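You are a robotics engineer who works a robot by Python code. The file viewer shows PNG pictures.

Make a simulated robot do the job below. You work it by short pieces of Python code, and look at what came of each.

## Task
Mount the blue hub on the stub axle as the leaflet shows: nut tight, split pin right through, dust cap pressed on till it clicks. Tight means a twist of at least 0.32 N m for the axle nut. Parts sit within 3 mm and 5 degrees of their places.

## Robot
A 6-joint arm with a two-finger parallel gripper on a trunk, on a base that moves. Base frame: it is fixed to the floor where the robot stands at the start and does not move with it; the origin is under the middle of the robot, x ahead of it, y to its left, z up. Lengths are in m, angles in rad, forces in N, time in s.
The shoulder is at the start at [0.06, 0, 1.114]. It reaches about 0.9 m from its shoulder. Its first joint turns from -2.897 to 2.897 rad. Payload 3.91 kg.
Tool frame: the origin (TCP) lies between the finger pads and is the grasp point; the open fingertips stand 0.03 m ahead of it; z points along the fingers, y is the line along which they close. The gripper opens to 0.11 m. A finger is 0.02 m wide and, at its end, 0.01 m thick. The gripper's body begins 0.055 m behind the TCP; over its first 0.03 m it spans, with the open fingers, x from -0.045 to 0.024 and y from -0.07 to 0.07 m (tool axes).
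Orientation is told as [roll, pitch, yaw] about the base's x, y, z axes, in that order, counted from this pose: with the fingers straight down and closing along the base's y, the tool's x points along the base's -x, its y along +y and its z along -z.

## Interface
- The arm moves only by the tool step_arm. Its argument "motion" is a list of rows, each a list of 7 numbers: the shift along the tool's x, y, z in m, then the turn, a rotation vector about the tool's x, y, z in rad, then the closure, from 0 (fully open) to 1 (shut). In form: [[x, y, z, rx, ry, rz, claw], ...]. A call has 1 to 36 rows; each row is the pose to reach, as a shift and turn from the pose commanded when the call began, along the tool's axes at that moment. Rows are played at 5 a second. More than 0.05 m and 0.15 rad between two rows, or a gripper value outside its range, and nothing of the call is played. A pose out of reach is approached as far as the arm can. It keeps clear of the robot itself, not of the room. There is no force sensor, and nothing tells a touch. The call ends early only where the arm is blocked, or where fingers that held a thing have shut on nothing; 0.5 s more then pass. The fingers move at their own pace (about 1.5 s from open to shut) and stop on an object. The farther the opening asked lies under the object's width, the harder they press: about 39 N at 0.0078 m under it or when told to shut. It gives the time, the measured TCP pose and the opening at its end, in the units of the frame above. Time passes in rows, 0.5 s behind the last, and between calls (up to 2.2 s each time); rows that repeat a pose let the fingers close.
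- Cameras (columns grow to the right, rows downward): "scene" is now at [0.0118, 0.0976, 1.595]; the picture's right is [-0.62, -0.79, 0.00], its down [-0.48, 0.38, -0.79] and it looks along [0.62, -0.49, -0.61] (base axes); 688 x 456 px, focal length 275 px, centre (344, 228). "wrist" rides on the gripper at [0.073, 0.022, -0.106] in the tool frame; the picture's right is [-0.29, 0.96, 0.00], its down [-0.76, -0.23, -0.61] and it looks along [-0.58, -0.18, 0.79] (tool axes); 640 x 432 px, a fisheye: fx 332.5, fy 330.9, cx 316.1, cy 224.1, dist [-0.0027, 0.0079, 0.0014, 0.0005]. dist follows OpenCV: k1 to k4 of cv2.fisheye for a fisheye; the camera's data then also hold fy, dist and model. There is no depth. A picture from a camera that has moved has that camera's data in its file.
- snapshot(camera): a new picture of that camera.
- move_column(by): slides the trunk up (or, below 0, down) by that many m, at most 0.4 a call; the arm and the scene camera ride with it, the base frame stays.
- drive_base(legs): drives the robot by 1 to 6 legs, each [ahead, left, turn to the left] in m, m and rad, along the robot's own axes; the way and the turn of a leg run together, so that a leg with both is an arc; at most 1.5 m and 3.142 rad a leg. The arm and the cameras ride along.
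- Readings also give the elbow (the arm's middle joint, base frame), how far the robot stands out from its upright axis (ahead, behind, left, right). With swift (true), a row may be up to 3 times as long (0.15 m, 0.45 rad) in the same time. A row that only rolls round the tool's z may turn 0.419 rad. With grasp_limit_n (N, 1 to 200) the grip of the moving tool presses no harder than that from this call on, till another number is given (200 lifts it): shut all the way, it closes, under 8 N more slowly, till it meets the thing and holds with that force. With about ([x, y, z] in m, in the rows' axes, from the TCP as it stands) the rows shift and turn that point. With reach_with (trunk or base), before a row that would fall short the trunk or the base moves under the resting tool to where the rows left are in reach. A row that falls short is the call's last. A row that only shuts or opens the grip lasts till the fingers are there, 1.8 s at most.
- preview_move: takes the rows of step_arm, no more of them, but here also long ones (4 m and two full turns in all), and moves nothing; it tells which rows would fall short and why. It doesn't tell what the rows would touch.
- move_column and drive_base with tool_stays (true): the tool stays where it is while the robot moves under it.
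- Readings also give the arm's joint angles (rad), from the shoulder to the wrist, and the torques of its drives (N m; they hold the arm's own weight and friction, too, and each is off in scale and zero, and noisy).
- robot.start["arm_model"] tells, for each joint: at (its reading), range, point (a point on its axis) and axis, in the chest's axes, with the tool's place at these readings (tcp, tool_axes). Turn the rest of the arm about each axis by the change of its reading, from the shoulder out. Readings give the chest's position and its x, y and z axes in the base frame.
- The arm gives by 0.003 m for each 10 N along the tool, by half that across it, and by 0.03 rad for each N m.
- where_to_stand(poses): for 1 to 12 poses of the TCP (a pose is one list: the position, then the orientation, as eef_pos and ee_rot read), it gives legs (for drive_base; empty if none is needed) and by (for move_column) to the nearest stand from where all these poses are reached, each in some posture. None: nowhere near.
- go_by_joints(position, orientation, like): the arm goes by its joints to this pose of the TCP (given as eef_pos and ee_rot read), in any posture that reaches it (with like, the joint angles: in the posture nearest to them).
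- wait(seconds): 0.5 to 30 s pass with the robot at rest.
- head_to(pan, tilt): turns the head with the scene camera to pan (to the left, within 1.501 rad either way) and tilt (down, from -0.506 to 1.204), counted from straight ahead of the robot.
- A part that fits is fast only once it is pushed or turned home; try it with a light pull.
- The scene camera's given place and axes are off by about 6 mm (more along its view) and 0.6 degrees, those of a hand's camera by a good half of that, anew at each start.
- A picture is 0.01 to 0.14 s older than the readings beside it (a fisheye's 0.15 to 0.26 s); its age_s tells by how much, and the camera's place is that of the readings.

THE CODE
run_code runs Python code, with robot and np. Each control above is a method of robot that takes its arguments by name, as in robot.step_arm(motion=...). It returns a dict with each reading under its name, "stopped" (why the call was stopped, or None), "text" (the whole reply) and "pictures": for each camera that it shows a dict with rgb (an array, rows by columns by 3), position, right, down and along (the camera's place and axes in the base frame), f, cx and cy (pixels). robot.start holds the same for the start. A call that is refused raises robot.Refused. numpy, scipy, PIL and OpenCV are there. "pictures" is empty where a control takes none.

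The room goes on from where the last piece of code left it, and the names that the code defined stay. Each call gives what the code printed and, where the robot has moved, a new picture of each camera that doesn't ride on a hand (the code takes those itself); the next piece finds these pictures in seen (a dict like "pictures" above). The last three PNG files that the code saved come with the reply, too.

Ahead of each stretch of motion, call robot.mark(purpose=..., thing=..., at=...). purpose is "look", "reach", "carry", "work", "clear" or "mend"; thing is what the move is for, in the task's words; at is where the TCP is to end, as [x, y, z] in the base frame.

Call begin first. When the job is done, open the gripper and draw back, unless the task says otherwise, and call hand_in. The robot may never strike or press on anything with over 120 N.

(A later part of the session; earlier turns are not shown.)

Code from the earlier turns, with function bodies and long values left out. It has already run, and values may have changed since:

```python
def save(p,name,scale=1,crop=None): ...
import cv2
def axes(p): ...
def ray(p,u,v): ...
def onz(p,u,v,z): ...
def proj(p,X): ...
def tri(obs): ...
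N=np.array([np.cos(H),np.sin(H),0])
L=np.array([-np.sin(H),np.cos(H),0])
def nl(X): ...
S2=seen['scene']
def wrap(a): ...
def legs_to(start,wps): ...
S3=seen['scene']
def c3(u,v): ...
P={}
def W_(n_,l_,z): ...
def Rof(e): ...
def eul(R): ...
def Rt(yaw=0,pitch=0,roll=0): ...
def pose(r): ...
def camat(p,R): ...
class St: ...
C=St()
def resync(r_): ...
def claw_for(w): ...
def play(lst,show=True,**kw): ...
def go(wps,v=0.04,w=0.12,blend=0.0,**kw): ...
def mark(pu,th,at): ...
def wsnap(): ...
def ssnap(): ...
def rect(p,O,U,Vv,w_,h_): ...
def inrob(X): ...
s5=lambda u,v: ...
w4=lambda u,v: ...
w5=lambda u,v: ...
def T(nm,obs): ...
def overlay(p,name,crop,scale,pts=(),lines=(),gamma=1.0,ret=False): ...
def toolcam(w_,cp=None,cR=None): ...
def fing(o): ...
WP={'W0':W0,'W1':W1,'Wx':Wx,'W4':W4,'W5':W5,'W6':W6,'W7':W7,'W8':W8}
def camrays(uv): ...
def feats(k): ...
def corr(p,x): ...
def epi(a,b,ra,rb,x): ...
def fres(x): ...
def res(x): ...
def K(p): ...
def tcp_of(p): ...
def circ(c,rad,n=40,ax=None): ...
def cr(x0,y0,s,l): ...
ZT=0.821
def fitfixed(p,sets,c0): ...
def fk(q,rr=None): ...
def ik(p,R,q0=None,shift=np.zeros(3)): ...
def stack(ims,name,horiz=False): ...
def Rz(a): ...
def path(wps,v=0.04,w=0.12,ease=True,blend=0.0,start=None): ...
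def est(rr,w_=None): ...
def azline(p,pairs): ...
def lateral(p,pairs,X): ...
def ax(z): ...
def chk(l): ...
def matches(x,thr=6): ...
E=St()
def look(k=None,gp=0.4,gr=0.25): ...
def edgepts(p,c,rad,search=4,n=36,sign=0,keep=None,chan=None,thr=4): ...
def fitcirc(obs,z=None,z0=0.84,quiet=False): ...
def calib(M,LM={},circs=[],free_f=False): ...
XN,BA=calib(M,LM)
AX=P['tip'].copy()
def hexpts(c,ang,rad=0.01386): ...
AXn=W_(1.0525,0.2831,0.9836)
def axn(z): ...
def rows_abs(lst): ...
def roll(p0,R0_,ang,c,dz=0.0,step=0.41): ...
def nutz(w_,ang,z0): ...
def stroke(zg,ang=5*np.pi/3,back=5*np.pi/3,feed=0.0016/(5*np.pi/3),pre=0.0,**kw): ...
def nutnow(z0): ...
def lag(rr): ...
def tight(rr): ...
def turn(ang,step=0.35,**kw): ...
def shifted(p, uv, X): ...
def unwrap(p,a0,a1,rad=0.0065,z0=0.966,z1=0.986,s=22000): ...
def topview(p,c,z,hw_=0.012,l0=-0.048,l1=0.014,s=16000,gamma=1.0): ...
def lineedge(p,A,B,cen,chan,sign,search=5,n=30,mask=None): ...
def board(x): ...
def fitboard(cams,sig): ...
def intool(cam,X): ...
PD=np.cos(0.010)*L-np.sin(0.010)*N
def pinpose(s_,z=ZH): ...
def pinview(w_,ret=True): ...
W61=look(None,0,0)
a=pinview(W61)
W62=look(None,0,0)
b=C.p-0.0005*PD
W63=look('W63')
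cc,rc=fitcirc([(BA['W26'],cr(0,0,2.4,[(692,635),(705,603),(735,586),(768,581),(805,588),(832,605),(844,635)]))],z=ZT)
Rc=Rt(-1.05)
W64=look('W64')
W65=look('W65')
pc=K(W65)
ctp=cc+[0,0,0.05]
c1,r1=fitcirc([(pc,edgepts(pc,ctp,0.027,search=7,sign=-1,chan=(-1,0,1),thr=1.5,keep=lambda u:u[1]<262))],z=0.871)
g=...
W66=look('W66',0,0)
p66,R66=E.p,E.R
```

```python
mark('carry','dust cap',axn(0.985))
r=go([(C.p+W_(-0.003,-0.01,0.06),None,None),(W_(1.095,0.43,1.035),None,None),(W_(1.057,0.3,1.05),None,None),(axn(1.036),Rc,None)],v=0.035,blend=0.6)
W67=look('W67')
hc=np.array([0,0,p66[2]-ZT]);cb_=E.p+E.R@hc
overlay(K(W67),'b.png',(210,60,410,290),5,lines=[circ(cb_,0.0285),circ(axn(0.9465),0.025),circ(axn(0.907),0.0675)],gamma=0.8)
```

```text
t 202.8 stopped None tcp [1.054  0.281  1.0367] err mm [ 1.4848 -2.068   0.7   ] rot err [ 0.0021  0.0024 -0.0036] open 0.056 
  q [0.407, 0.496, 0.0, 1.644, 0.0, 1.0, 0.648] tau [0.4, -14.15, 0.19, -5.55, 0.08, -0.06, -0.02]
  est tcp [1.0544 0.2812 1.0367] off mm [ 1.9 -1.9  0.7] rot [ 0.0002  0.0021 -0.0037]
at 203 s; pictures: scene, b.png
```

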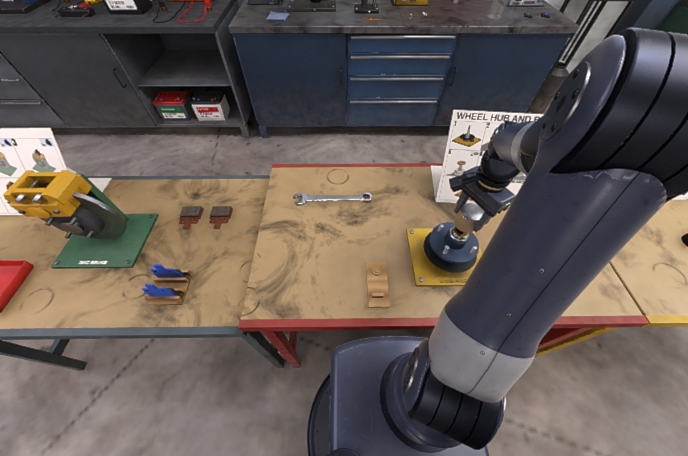

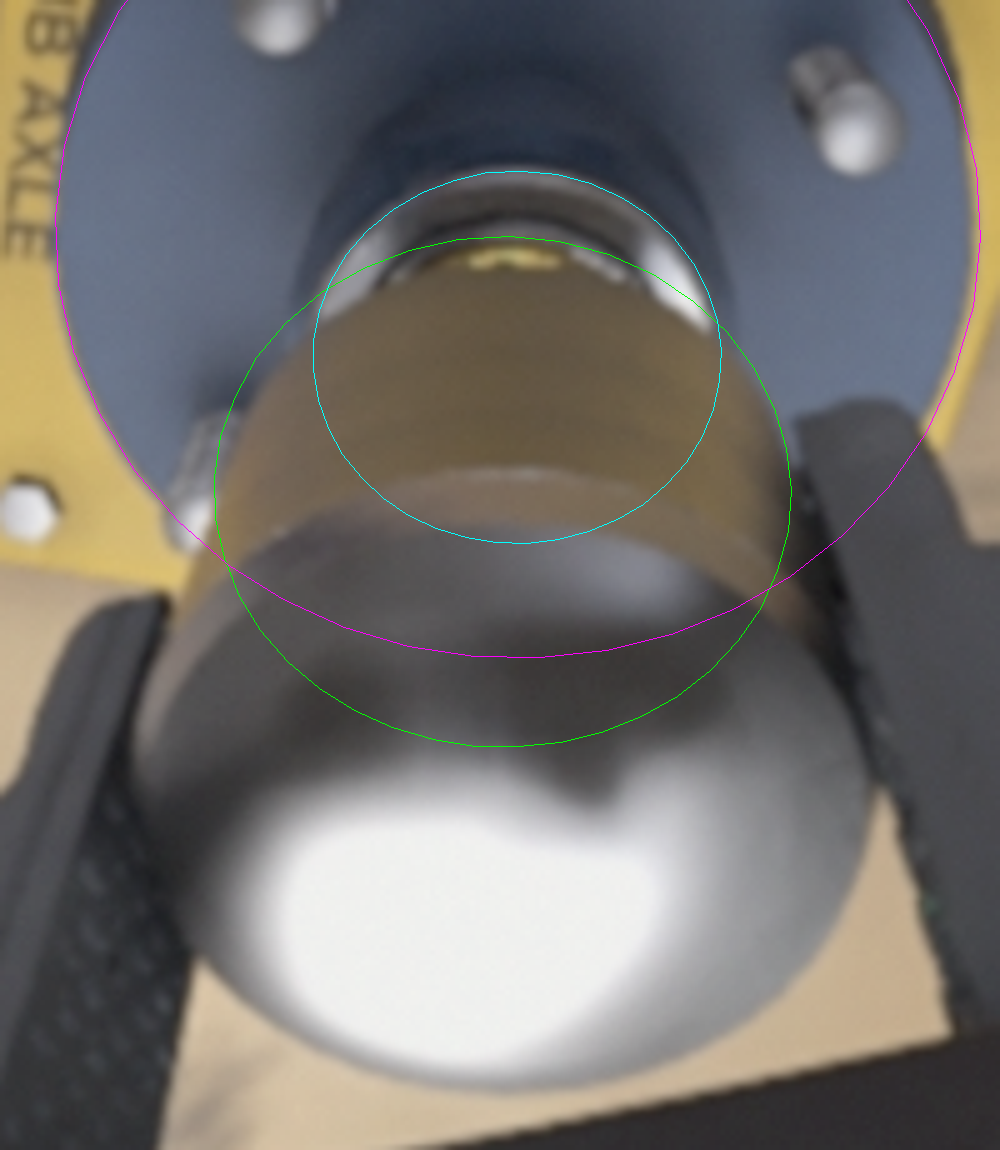

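```python
pc=K(W67)
pts=cr(210,60,5,[(262,390),(300,338),(330,315),(385,285),(640,292),(705,333),(745,380)])
for rad in(0.028,0.0285):
    x=fitfixed(pc,[(cb_[2],rad,pts)],cb_);print(E.R.T@(np.r_[x,cb_[2]]-E.p))
x=fitfixed(pc,[(cb_[2],0.0282,pts)],cb_);hc=E.R.T@(np.r_[x,cb_[2]]-E.p)
def hubc(w_):
    p=K(w_);return fitcirc([(p,edgepts(p,axn(0.907),0.0675,search=5,sign=-1,chan=(-1,0,1),n=90,thr=8))],z=0.907)[0]
for k in('W25','W33','W42','W51','W63'): hubc(WP[k])
h_=hubc(W67)
d=(np.r_[(h_[:2]+AXn[:2])/2,0]-np.r_[x,0]);print(nl(d))
```

```text
[1.0535 0.283  0.    ] [-0.2  0.2  0.   0.  -0.1  0.1 -0.1]
[-0.0019 -0.0002  0.046 ]
[1.0534 0.2836 0.    ] [-0.4  0.1  0.1  0.1  0.   0.1 -0.2]
[-0.0026 -0.0004  0.046 ]
[1.0535 0.2832 0.    ] [-0.3  0.1  0.1  0.1 -0.   0.1 -0.1]
circle [1.0522 0.2819 0.907 ] dia 0.1355 n 61 med res 0.14
circle [1.0522 0.2819 0.907 ] dia 0.1348 n 67 med res 0.14
circle [1.0523 0.2829 0.907 ] dia 0.1358 n 58 med res 0.16
circle [1.0519 0.2821 0.907 ] dia 0.1349 n 58 med res 0.23
circle [1.0518 0.2835 0.907 ] dia 0.1368 n 70 med res 0.22
circle [1.0536 0.2815 0.907 ] dia 0.1353 n 38 med res 0.52
[-0.0004 -0.0009  0.    ]
at 203 s; pictures: none, as the robot has not moved
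```

```python
b=C.p+W_(-0.0007,-0.0005,0)
r=play([(np.r_[b[:2],z],C.R,1.0) for z in(1.031,1.023,1.014,1.005,0.9975,0.997)])
W68=look('W68');cb_=E.p+E.R@hc;print(nl(cb_),nl(E.R@R66.T@[0,0,1]));h_=hubc(W68)
overlay(K(W68),'b.png',(170,10,450,250),4.5,lines=[circ(cb_,0.0282),circ(axn(0.938),0.03),circ(h_,0.0677)],gamma=0.7)
```

```text
t 204.4 stopped None tcp [1.0522 0.2823 0.9979] err mm [-0.34    0.4524  0.9   ] rot err [ 0.002   0.0018 -0.0027] open 0.056 
  q [0.405, 0.574, 0.0, 1.672, 0.0, 0.892, 0.649] tau [0.51, -14.71, 0.24, -5.41, 0.03, 0.06, -0.01]
  est tcp [1.0518 0.2819 0.9973] off mm [-0.8  0.1  0.3] rot [ 0.0006  0.0018 -0.0019]
[1.0508 0.284  0.9514] [-0.0001  0.0001  1.    ]
circle [1.0515 0.283  0.907 ] dia 0.1358 n 36 med res 0.35
at 204 s; pictures: scene, b.png
```

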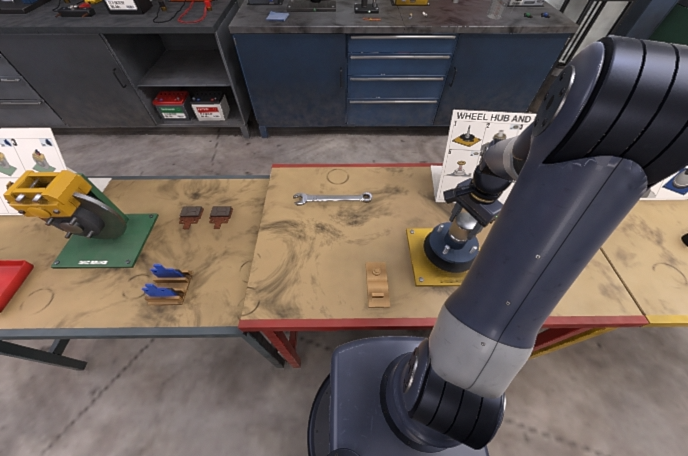

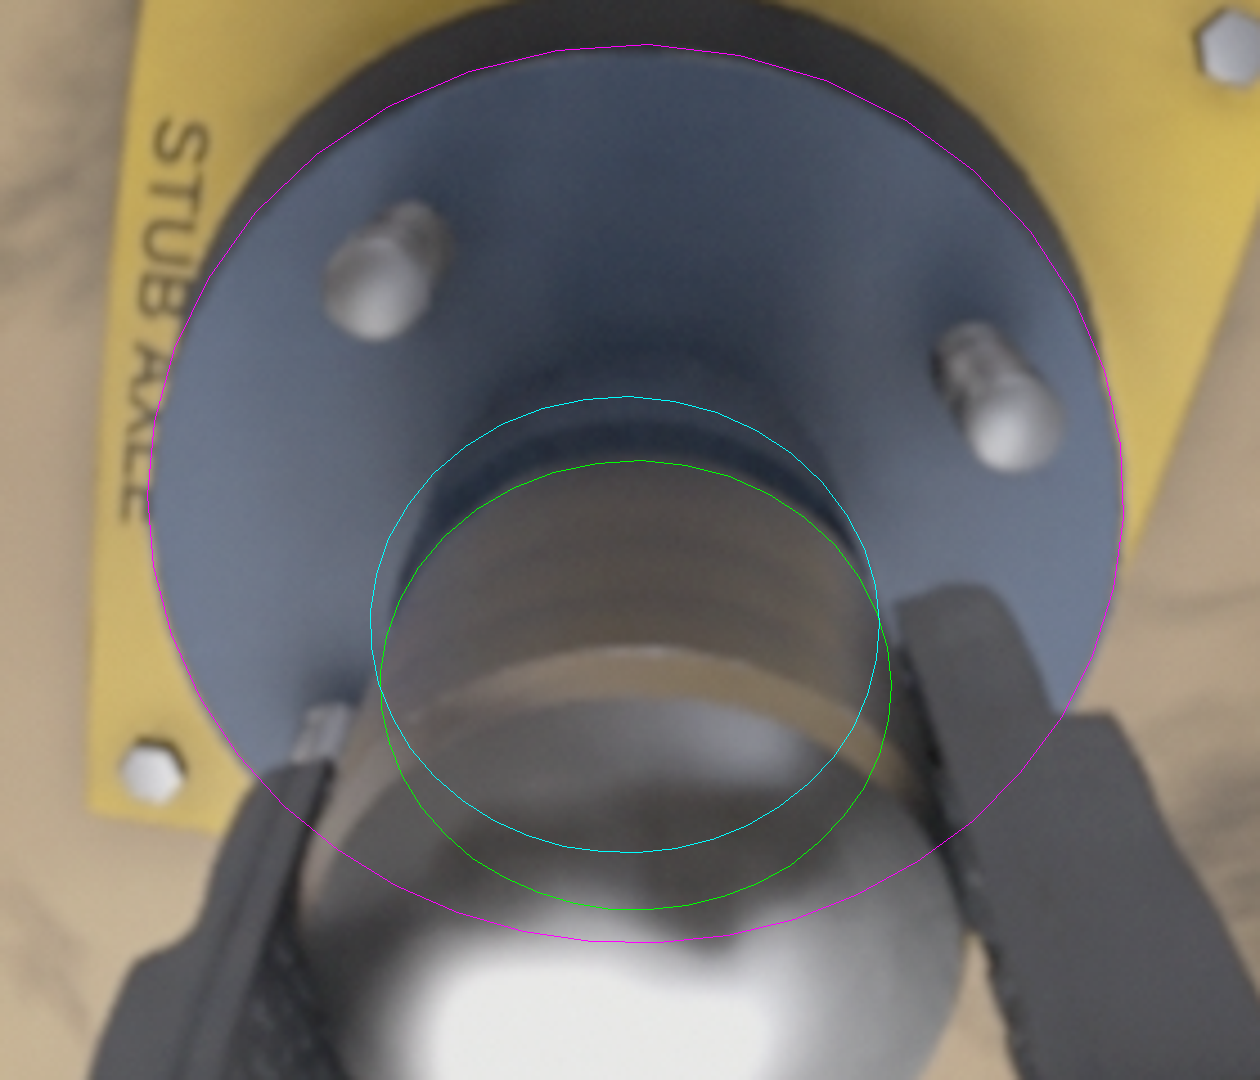

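```python
def force(rr):
    # rough vertical force from shoulder and elbow torques near the axle
    t=rr['joint torques'];return round((t[1]+15.4)/0.416,1)
mark('work','dust cap',axn(0.984))
b=C.p+W_(0.0005,-0.0003,0)
r=play([(np.r_[b[:2],z],C.R,1.0) for z in(0.995,0.992,0.989,0.986,0.9835,0.983)])
W69=look('W69',0,0);cb_=E.p+E.R@hc;print(nl(cb_),force(r))
overlay(K(W69),'b.png',(170,10,450,300),4,lines=[circ(cb_,0.0282),circ(axn(0.938),0.03)],gamma=0.7)
```

```text
t 205.7 stopped None tcp [1.053  0.2817 0.9859] err mm [0.288  0.0964 2.9   ] rot err [-0.0021  0.0003 -0.0012] open 0.056 
  q [0.408, 0.599, 0.0, 1.681, 0.003, 0.864, 0.644] tau [1.02, -10.84, 0.2, -3.94, -0.3, -0.73, 0.02]
  est tcp [1.053  0.2817 0.9854] off mm [0.2 0.2 2.4] rot [-0.0035 -0.0005 -0.0013]
[1.0521 0.2836 0.9394] 11.0
at 206 s; pictures: scene, b.png
```

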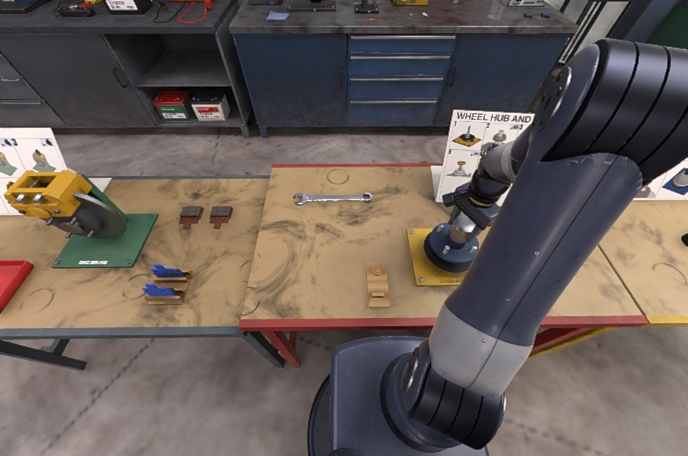

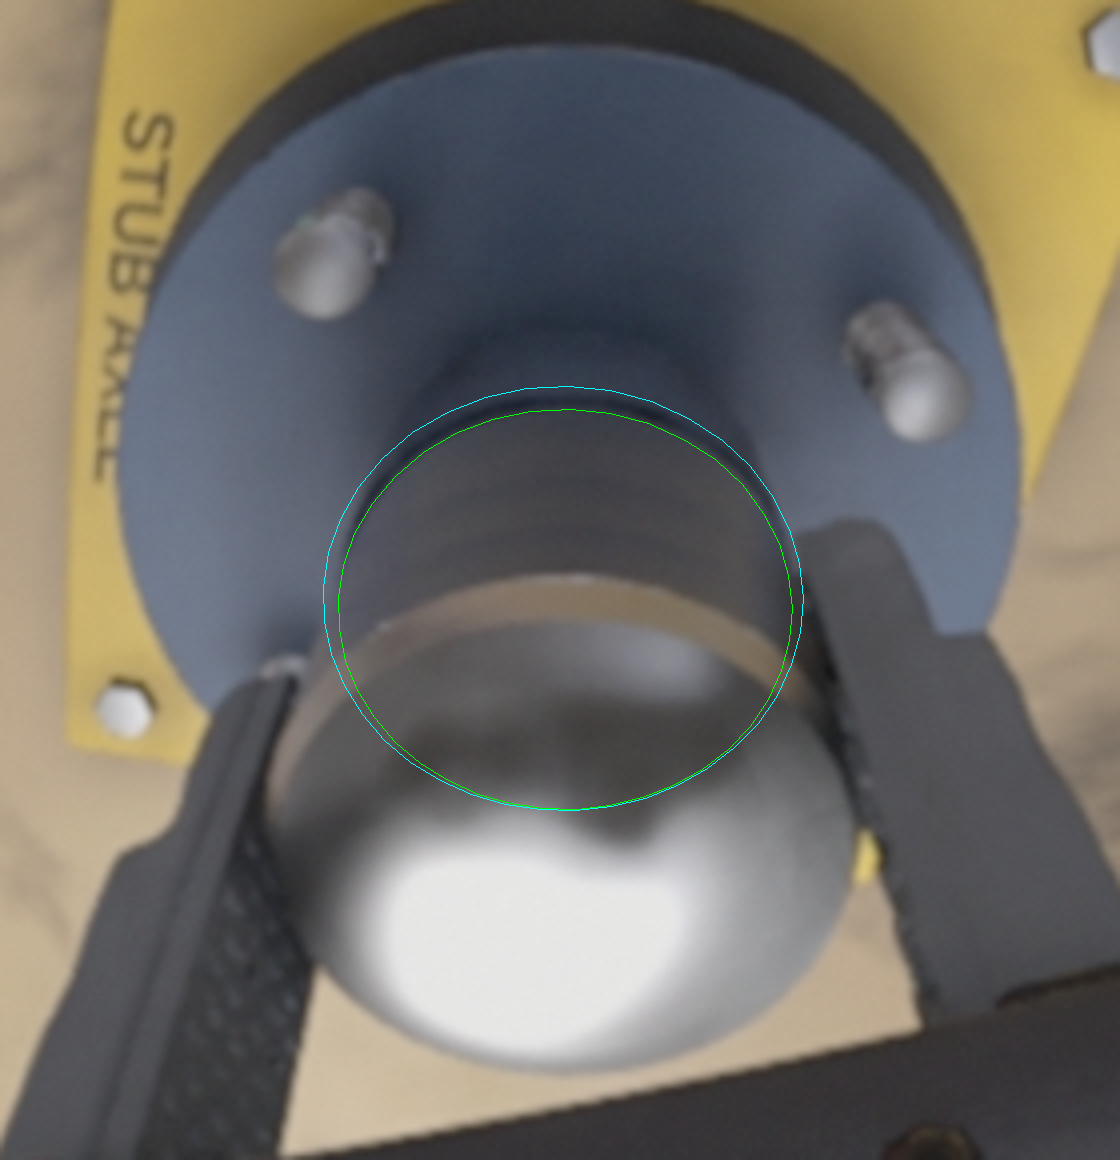

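```python
b=C.p.copy()
r=play([(np.r_[b[:2],z],C.R,1.0) for z in(0.981,0.979,0.977,0.9755,0.975)])
W70=look('W70',0,0);cb_=E.p+E.R@hc;print(nl(cb_),force(r))
overlay(K(W70),'b.png',(170,10,450,300),4,lines=[circ(cb_,0.0282),circ(axn(0.938),0.03)],gamma=0.7)
```

```text
t 206.8 stopped None tcp [1.0533 0.2807 0.9849] err mm [ 0.5807 -0.844   9.9   ] rot err [ 0.0018  0.0036 -0.0002] open 0.056 
  q [0.407, 0.6, 0.0, 1.682, 0.0, 0.857, 0.648] tau [1.01, -3.94, 0.24, -0.54, -0.34, -1.14, 0.05]
  est tcp [1.0528 0.2813 0.9846] off mm [ 0.1 -0.2  9.6] rot [ 0.0005  0.002  -0.0015]
[1.0518 0.2834 0.9386] 27.5
at 207 s; pictures: scene, b.png
```

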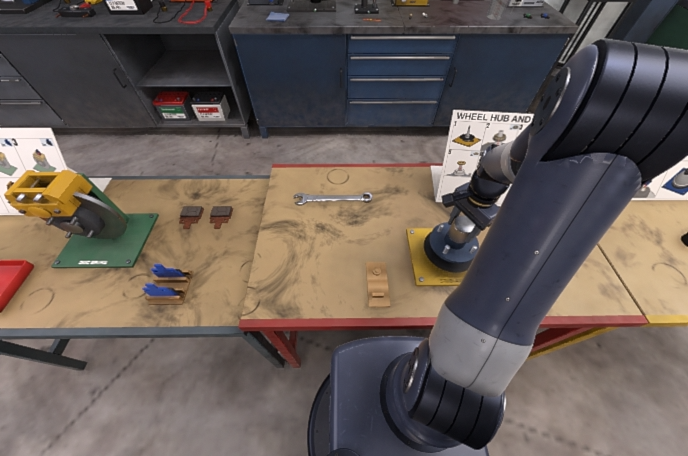

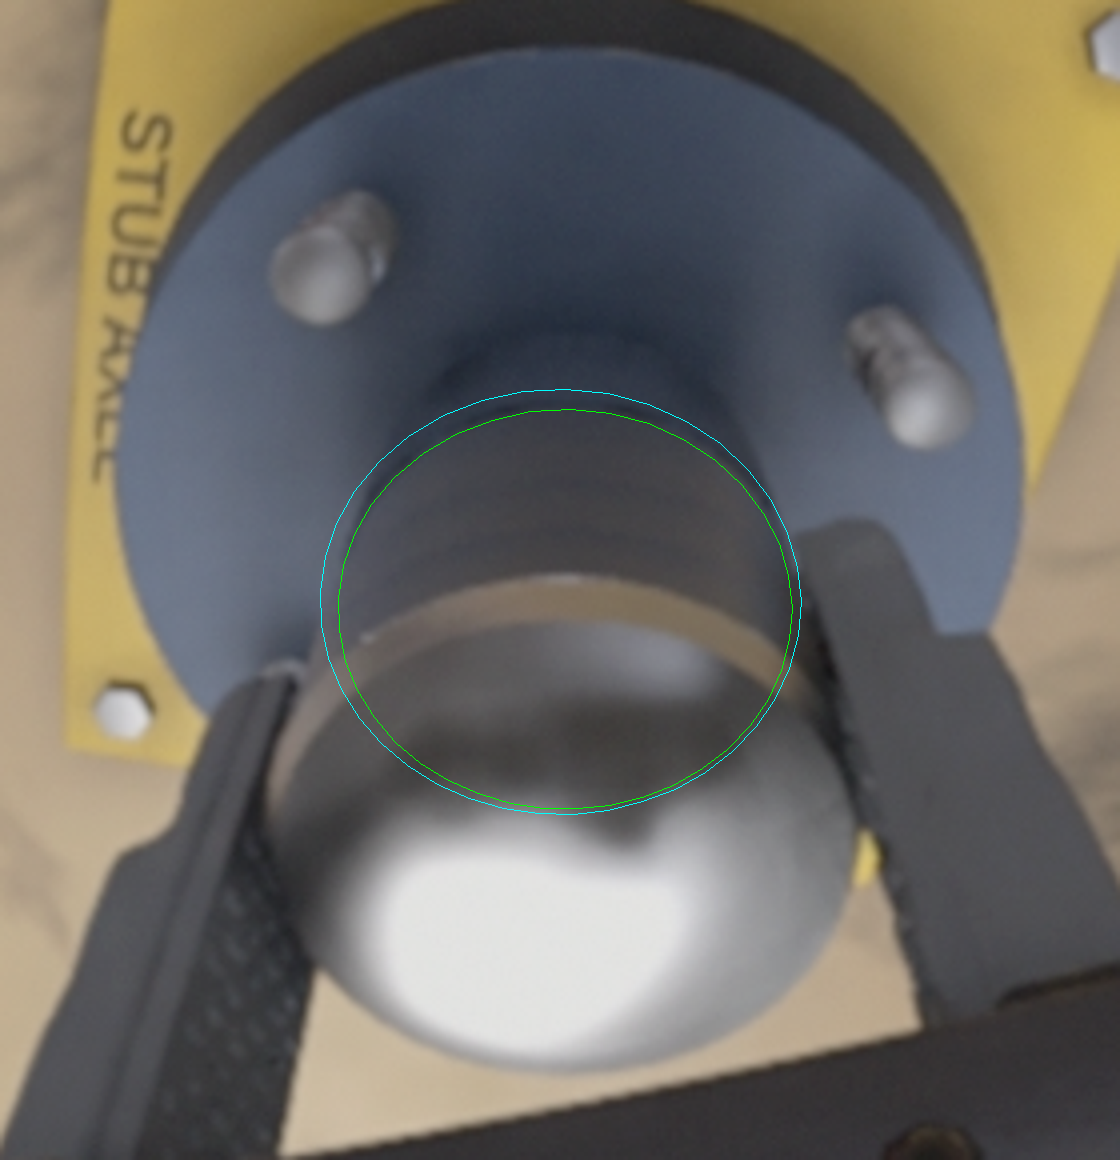

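```python
r=play([(np.r_[b[:2],z],C.R,1.0) for z in(0.980,0.985,0.987,0.9873)])
W71=look('W71',0,0);cb_=E.p+E.R@hc;print(nl(cb_),force(r))
hb0=P['hub0']
overlay(BA['W17'],'a.png',(600,125,640,175),18,lines=[circ(np.r_[hb0[:2],0.8895],0.025),circ(np.r_[hb0[:2],0.8815],0.025),circ(np.r_[hb0[:2],0.8815],0.0297)],gamma=0.7)
for a_,b_ in((W69,W70),(W70,W71)):
    g1=cv2.cvtColor(a_['rgb'],cv2.COLOR_RGB2GRAY);g2=cv2.cvtColor(b_['rgb'],cv2.COLOR_RGB2GRAY)
    p0=np.float32([[252,76],[399,108],[201,187],[206,42],[310,250]]).reshape(-1,1,2);p1,_,_=cv2.calcOpticalFlowPyrLK(g1,g2,p0,None,winSize=(31,31),maxLevel=1);print((p1-p0).reshape(-1,2).round(2).tolist())
```

```text
t 207.7 stopped None tcp [1.0533 0.2807 0.9849] err mm [ 0.5807 -0.844  -2.4   ] rot err [ 0.0018  0.0036 -0.0002] open 0.056 
  q [0.407, 0.595, 0.0, 1.688, 0.0, 0.855, 0.648] tau [1.65, -16.55, 0.21, -7.13, -0.19, -0.31, 0.02]
  est tcp [1.0535 0.281  0.985 ] off mm [ 0.8 -0.6 -2.3] rot [ 0.0007  0.0025 -0.0014]
[1.0525 0.2831 0.939 ] -2.8
[[-0.4699999988079071, 1.75], [1.100000023841858, 2.0], [-0.5199999809265137, 0.5400000214576721], [-0.5, 0.2199999988079071], [6.429999828338623, -6.829999923706055]]
[[-0.05999999865889549, -0.3100000023841858], [-0.14000000059604645, -0.09000000357627869], [-0.25999999046325684, -0.2800000011920929], [-0.44999998807907104, -0.33000001311302185], [-6.809999942779541, 5.880000114440918]]
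at 208 s; pictures: scene, a.png
```

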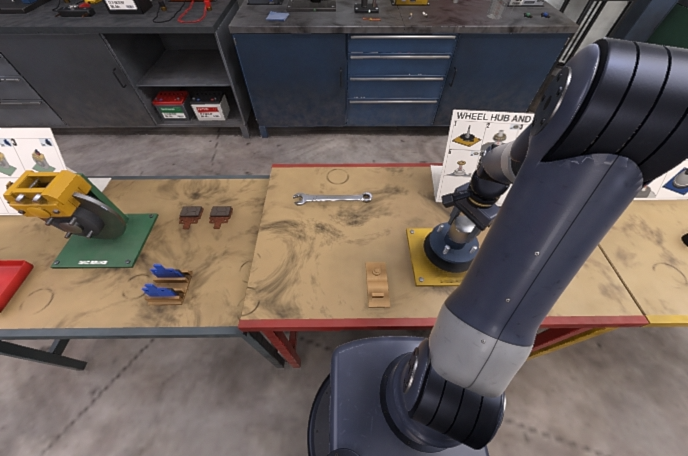

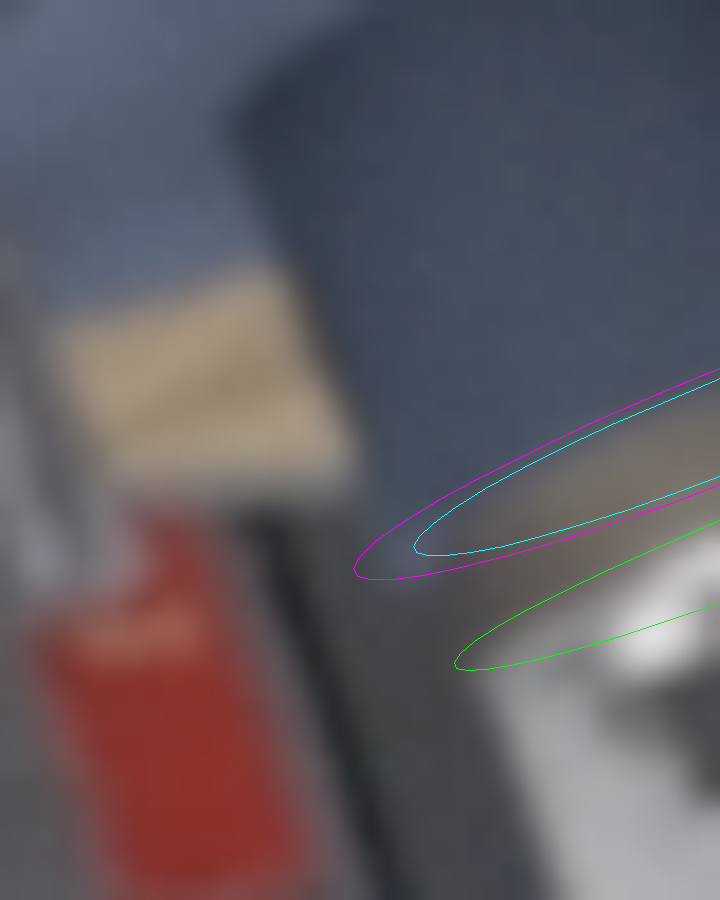

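```python
r=play([(np.r_[b[:2],z],C.R,1.0) for z in(0.9887,0.9892)])
W72=look('W72',0,0);cb_=E.p+E.R@hc;print(nl(cb_),force(r))
def flow(a_,b_):
    g1=cv2.cvtColor(a_['rgb'],cv2.COLOR_RGB2GRAY);g2=cv2.cvtColor(b_['rgb'],cv2.COLOR_RGB2GRAY)
    p0=np.float32([[252,76],[399,108],[201,187],[206,42]]).reshape(-1,1,2);p1,_,_=cv2.calcOpticalFlowPyrLK(g1,g2,p0,None,winSize=(31,31),maxLevel=1);print((p1-p0).reshape(-1,2).astype(float).round(2).tolist())
flow(W70,W72)
```

```text
t 208.2 stopped None tcp [1.0533 0.2808 0.9849] err mm [ 0.5147 -0.7688 -4.3   ] rot err [ 0.0018  0.0036 -0.0002] open 0.056 
  q [0.407, 0.595, 0.0, 1.689, 0.0, 0.853, 0.646] tau [1.29, -19.68, 0.26, -7.47, -0.15, -0.12, 0.05]
  est tcp [1.0535 0.2809 0.9849] off mm [ 0.7 -0.7 -4.3] rot [ 0.0008  0.0028 -0.0007]
[1.0525 0.283  0.9389] -10.3
[[-0.19, -0.28], [0.05, 0.0], [-0.29, -0.24], [-0.41, -0.31]]
at 208 s; pictures: scene
```

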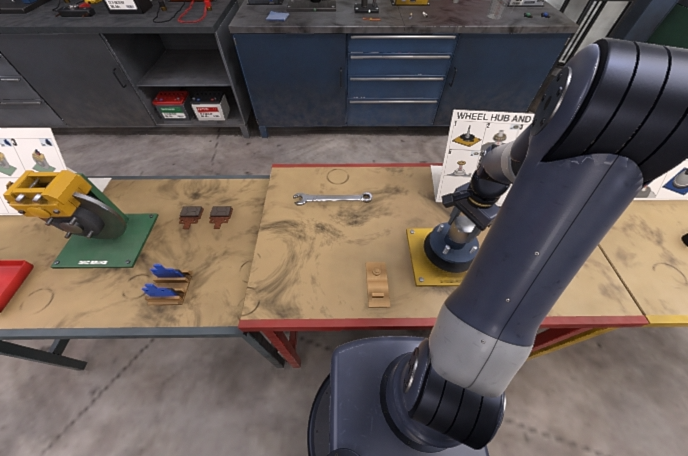

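```python
st=np.array([onz(K(W72),u,v,0.9335) for u,v in cr(170,10,4,[(320,277),(925,405)])]);print('studs',np.degrees(np.arctan2((st-AXn)@L,(st-AXn)@N)))
end=W_(1.11,0.40,1.14)
mark('clear','dust cap',end)
p_=np.r_[b[:2],0.9842]
r=play([(p_,C.R,1.0),(p_,C.R,claw_for(0.075))]+path([(np.r_[b[:2],1.05],None,claw_for(0.1))],v=0.03,start=(p_,C.R,claw_for(0.075))))
W73=look('W73')
r=go([(end,None,0.0)],v=0.04)
overlay(K(W73),'a.png',(170,0,460,240),4.5,lines=[circ(axn(0.9386),0.0282),circ(axn(0.9886),0.027)],gamma=0.8)
save(ssnap(),'s.png',4,(270,150,610,330))
```

```text
studs [ -44.6768 -133.9239]
t 210.1 stopped None tcp [1.0528 0.2805 1.0487] err mm [ 0.0729 -1.0233 -1.3   ] rot err [ 0.0035  0.0046 -0.0002] open 0.1 
  q [0.403, 0.476, 0.0, 1.63, -0.002, 1.028, 0.649] tau [0.5, -13.43, 0.28, -6.0, 0.09, -0.03, -0.02]
  est tcp [1.0527 0.2806 1.0489] off mm [-0.1 -1.  -1.1] rot [0.003  0.0044 0.0003]
t 211.8 stopped None tcp [1.1128 0.4042 1.1385] err mm [ 2.7864  4.1659 -1.5   ] rot err [-0.0023 -0.0017  0.0017] open 0.1098 
  q [0.728, 0.401, 0.0, 1.435, 0.003, 1.306, 0.323] tau [-0.22, -13.42, 0.21, -6.53, -0.04, -0.05, 0.06]
at 212 s; pictures: scene, a.png, s.png
```

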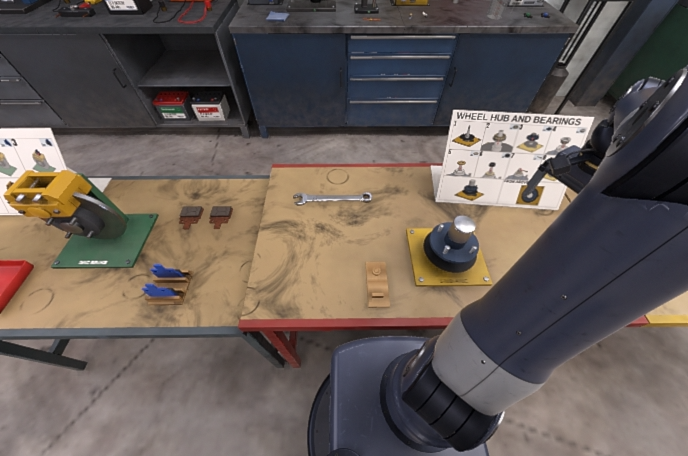

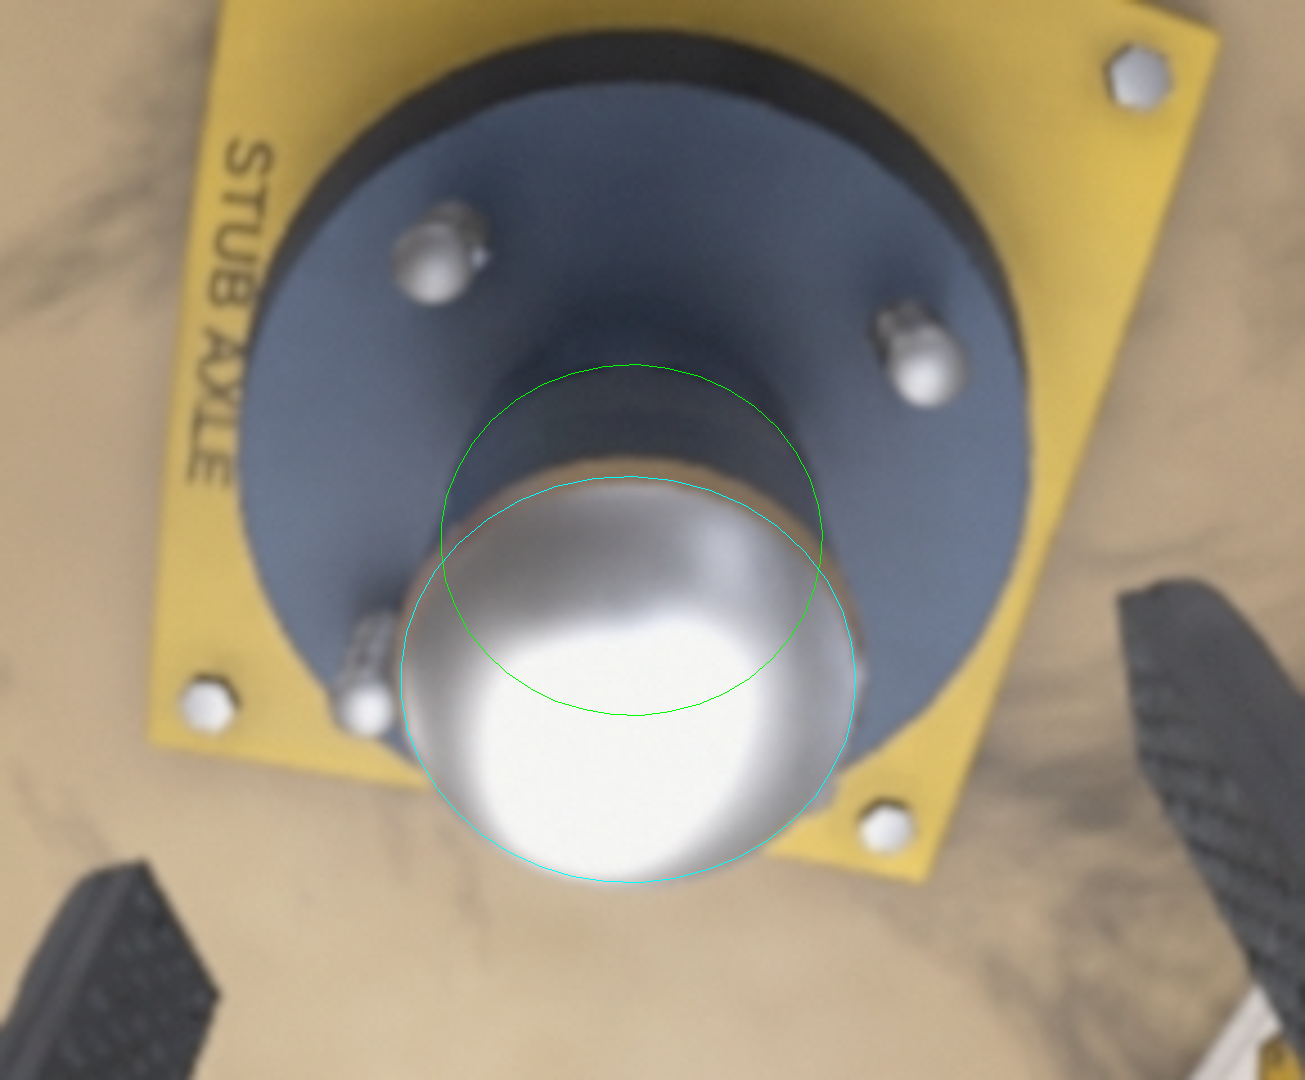

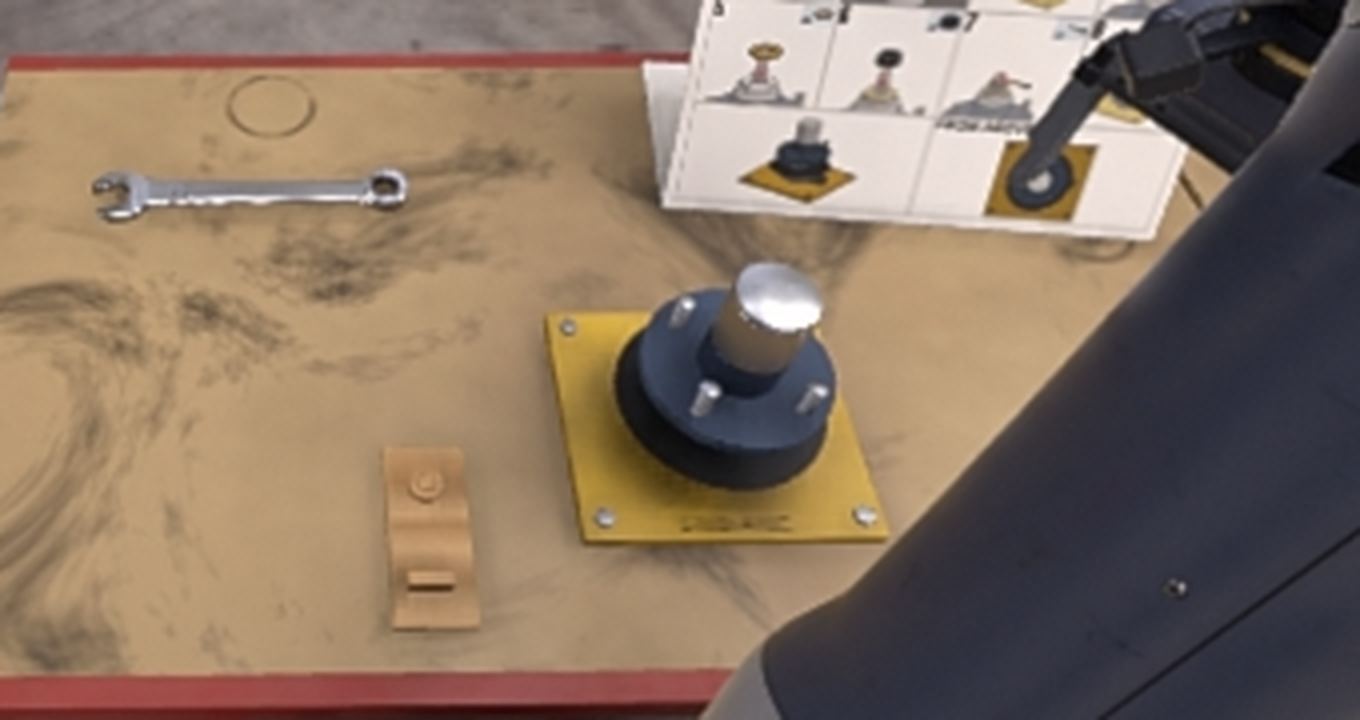

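Request:
hand_in()

```text
Handed in.
```

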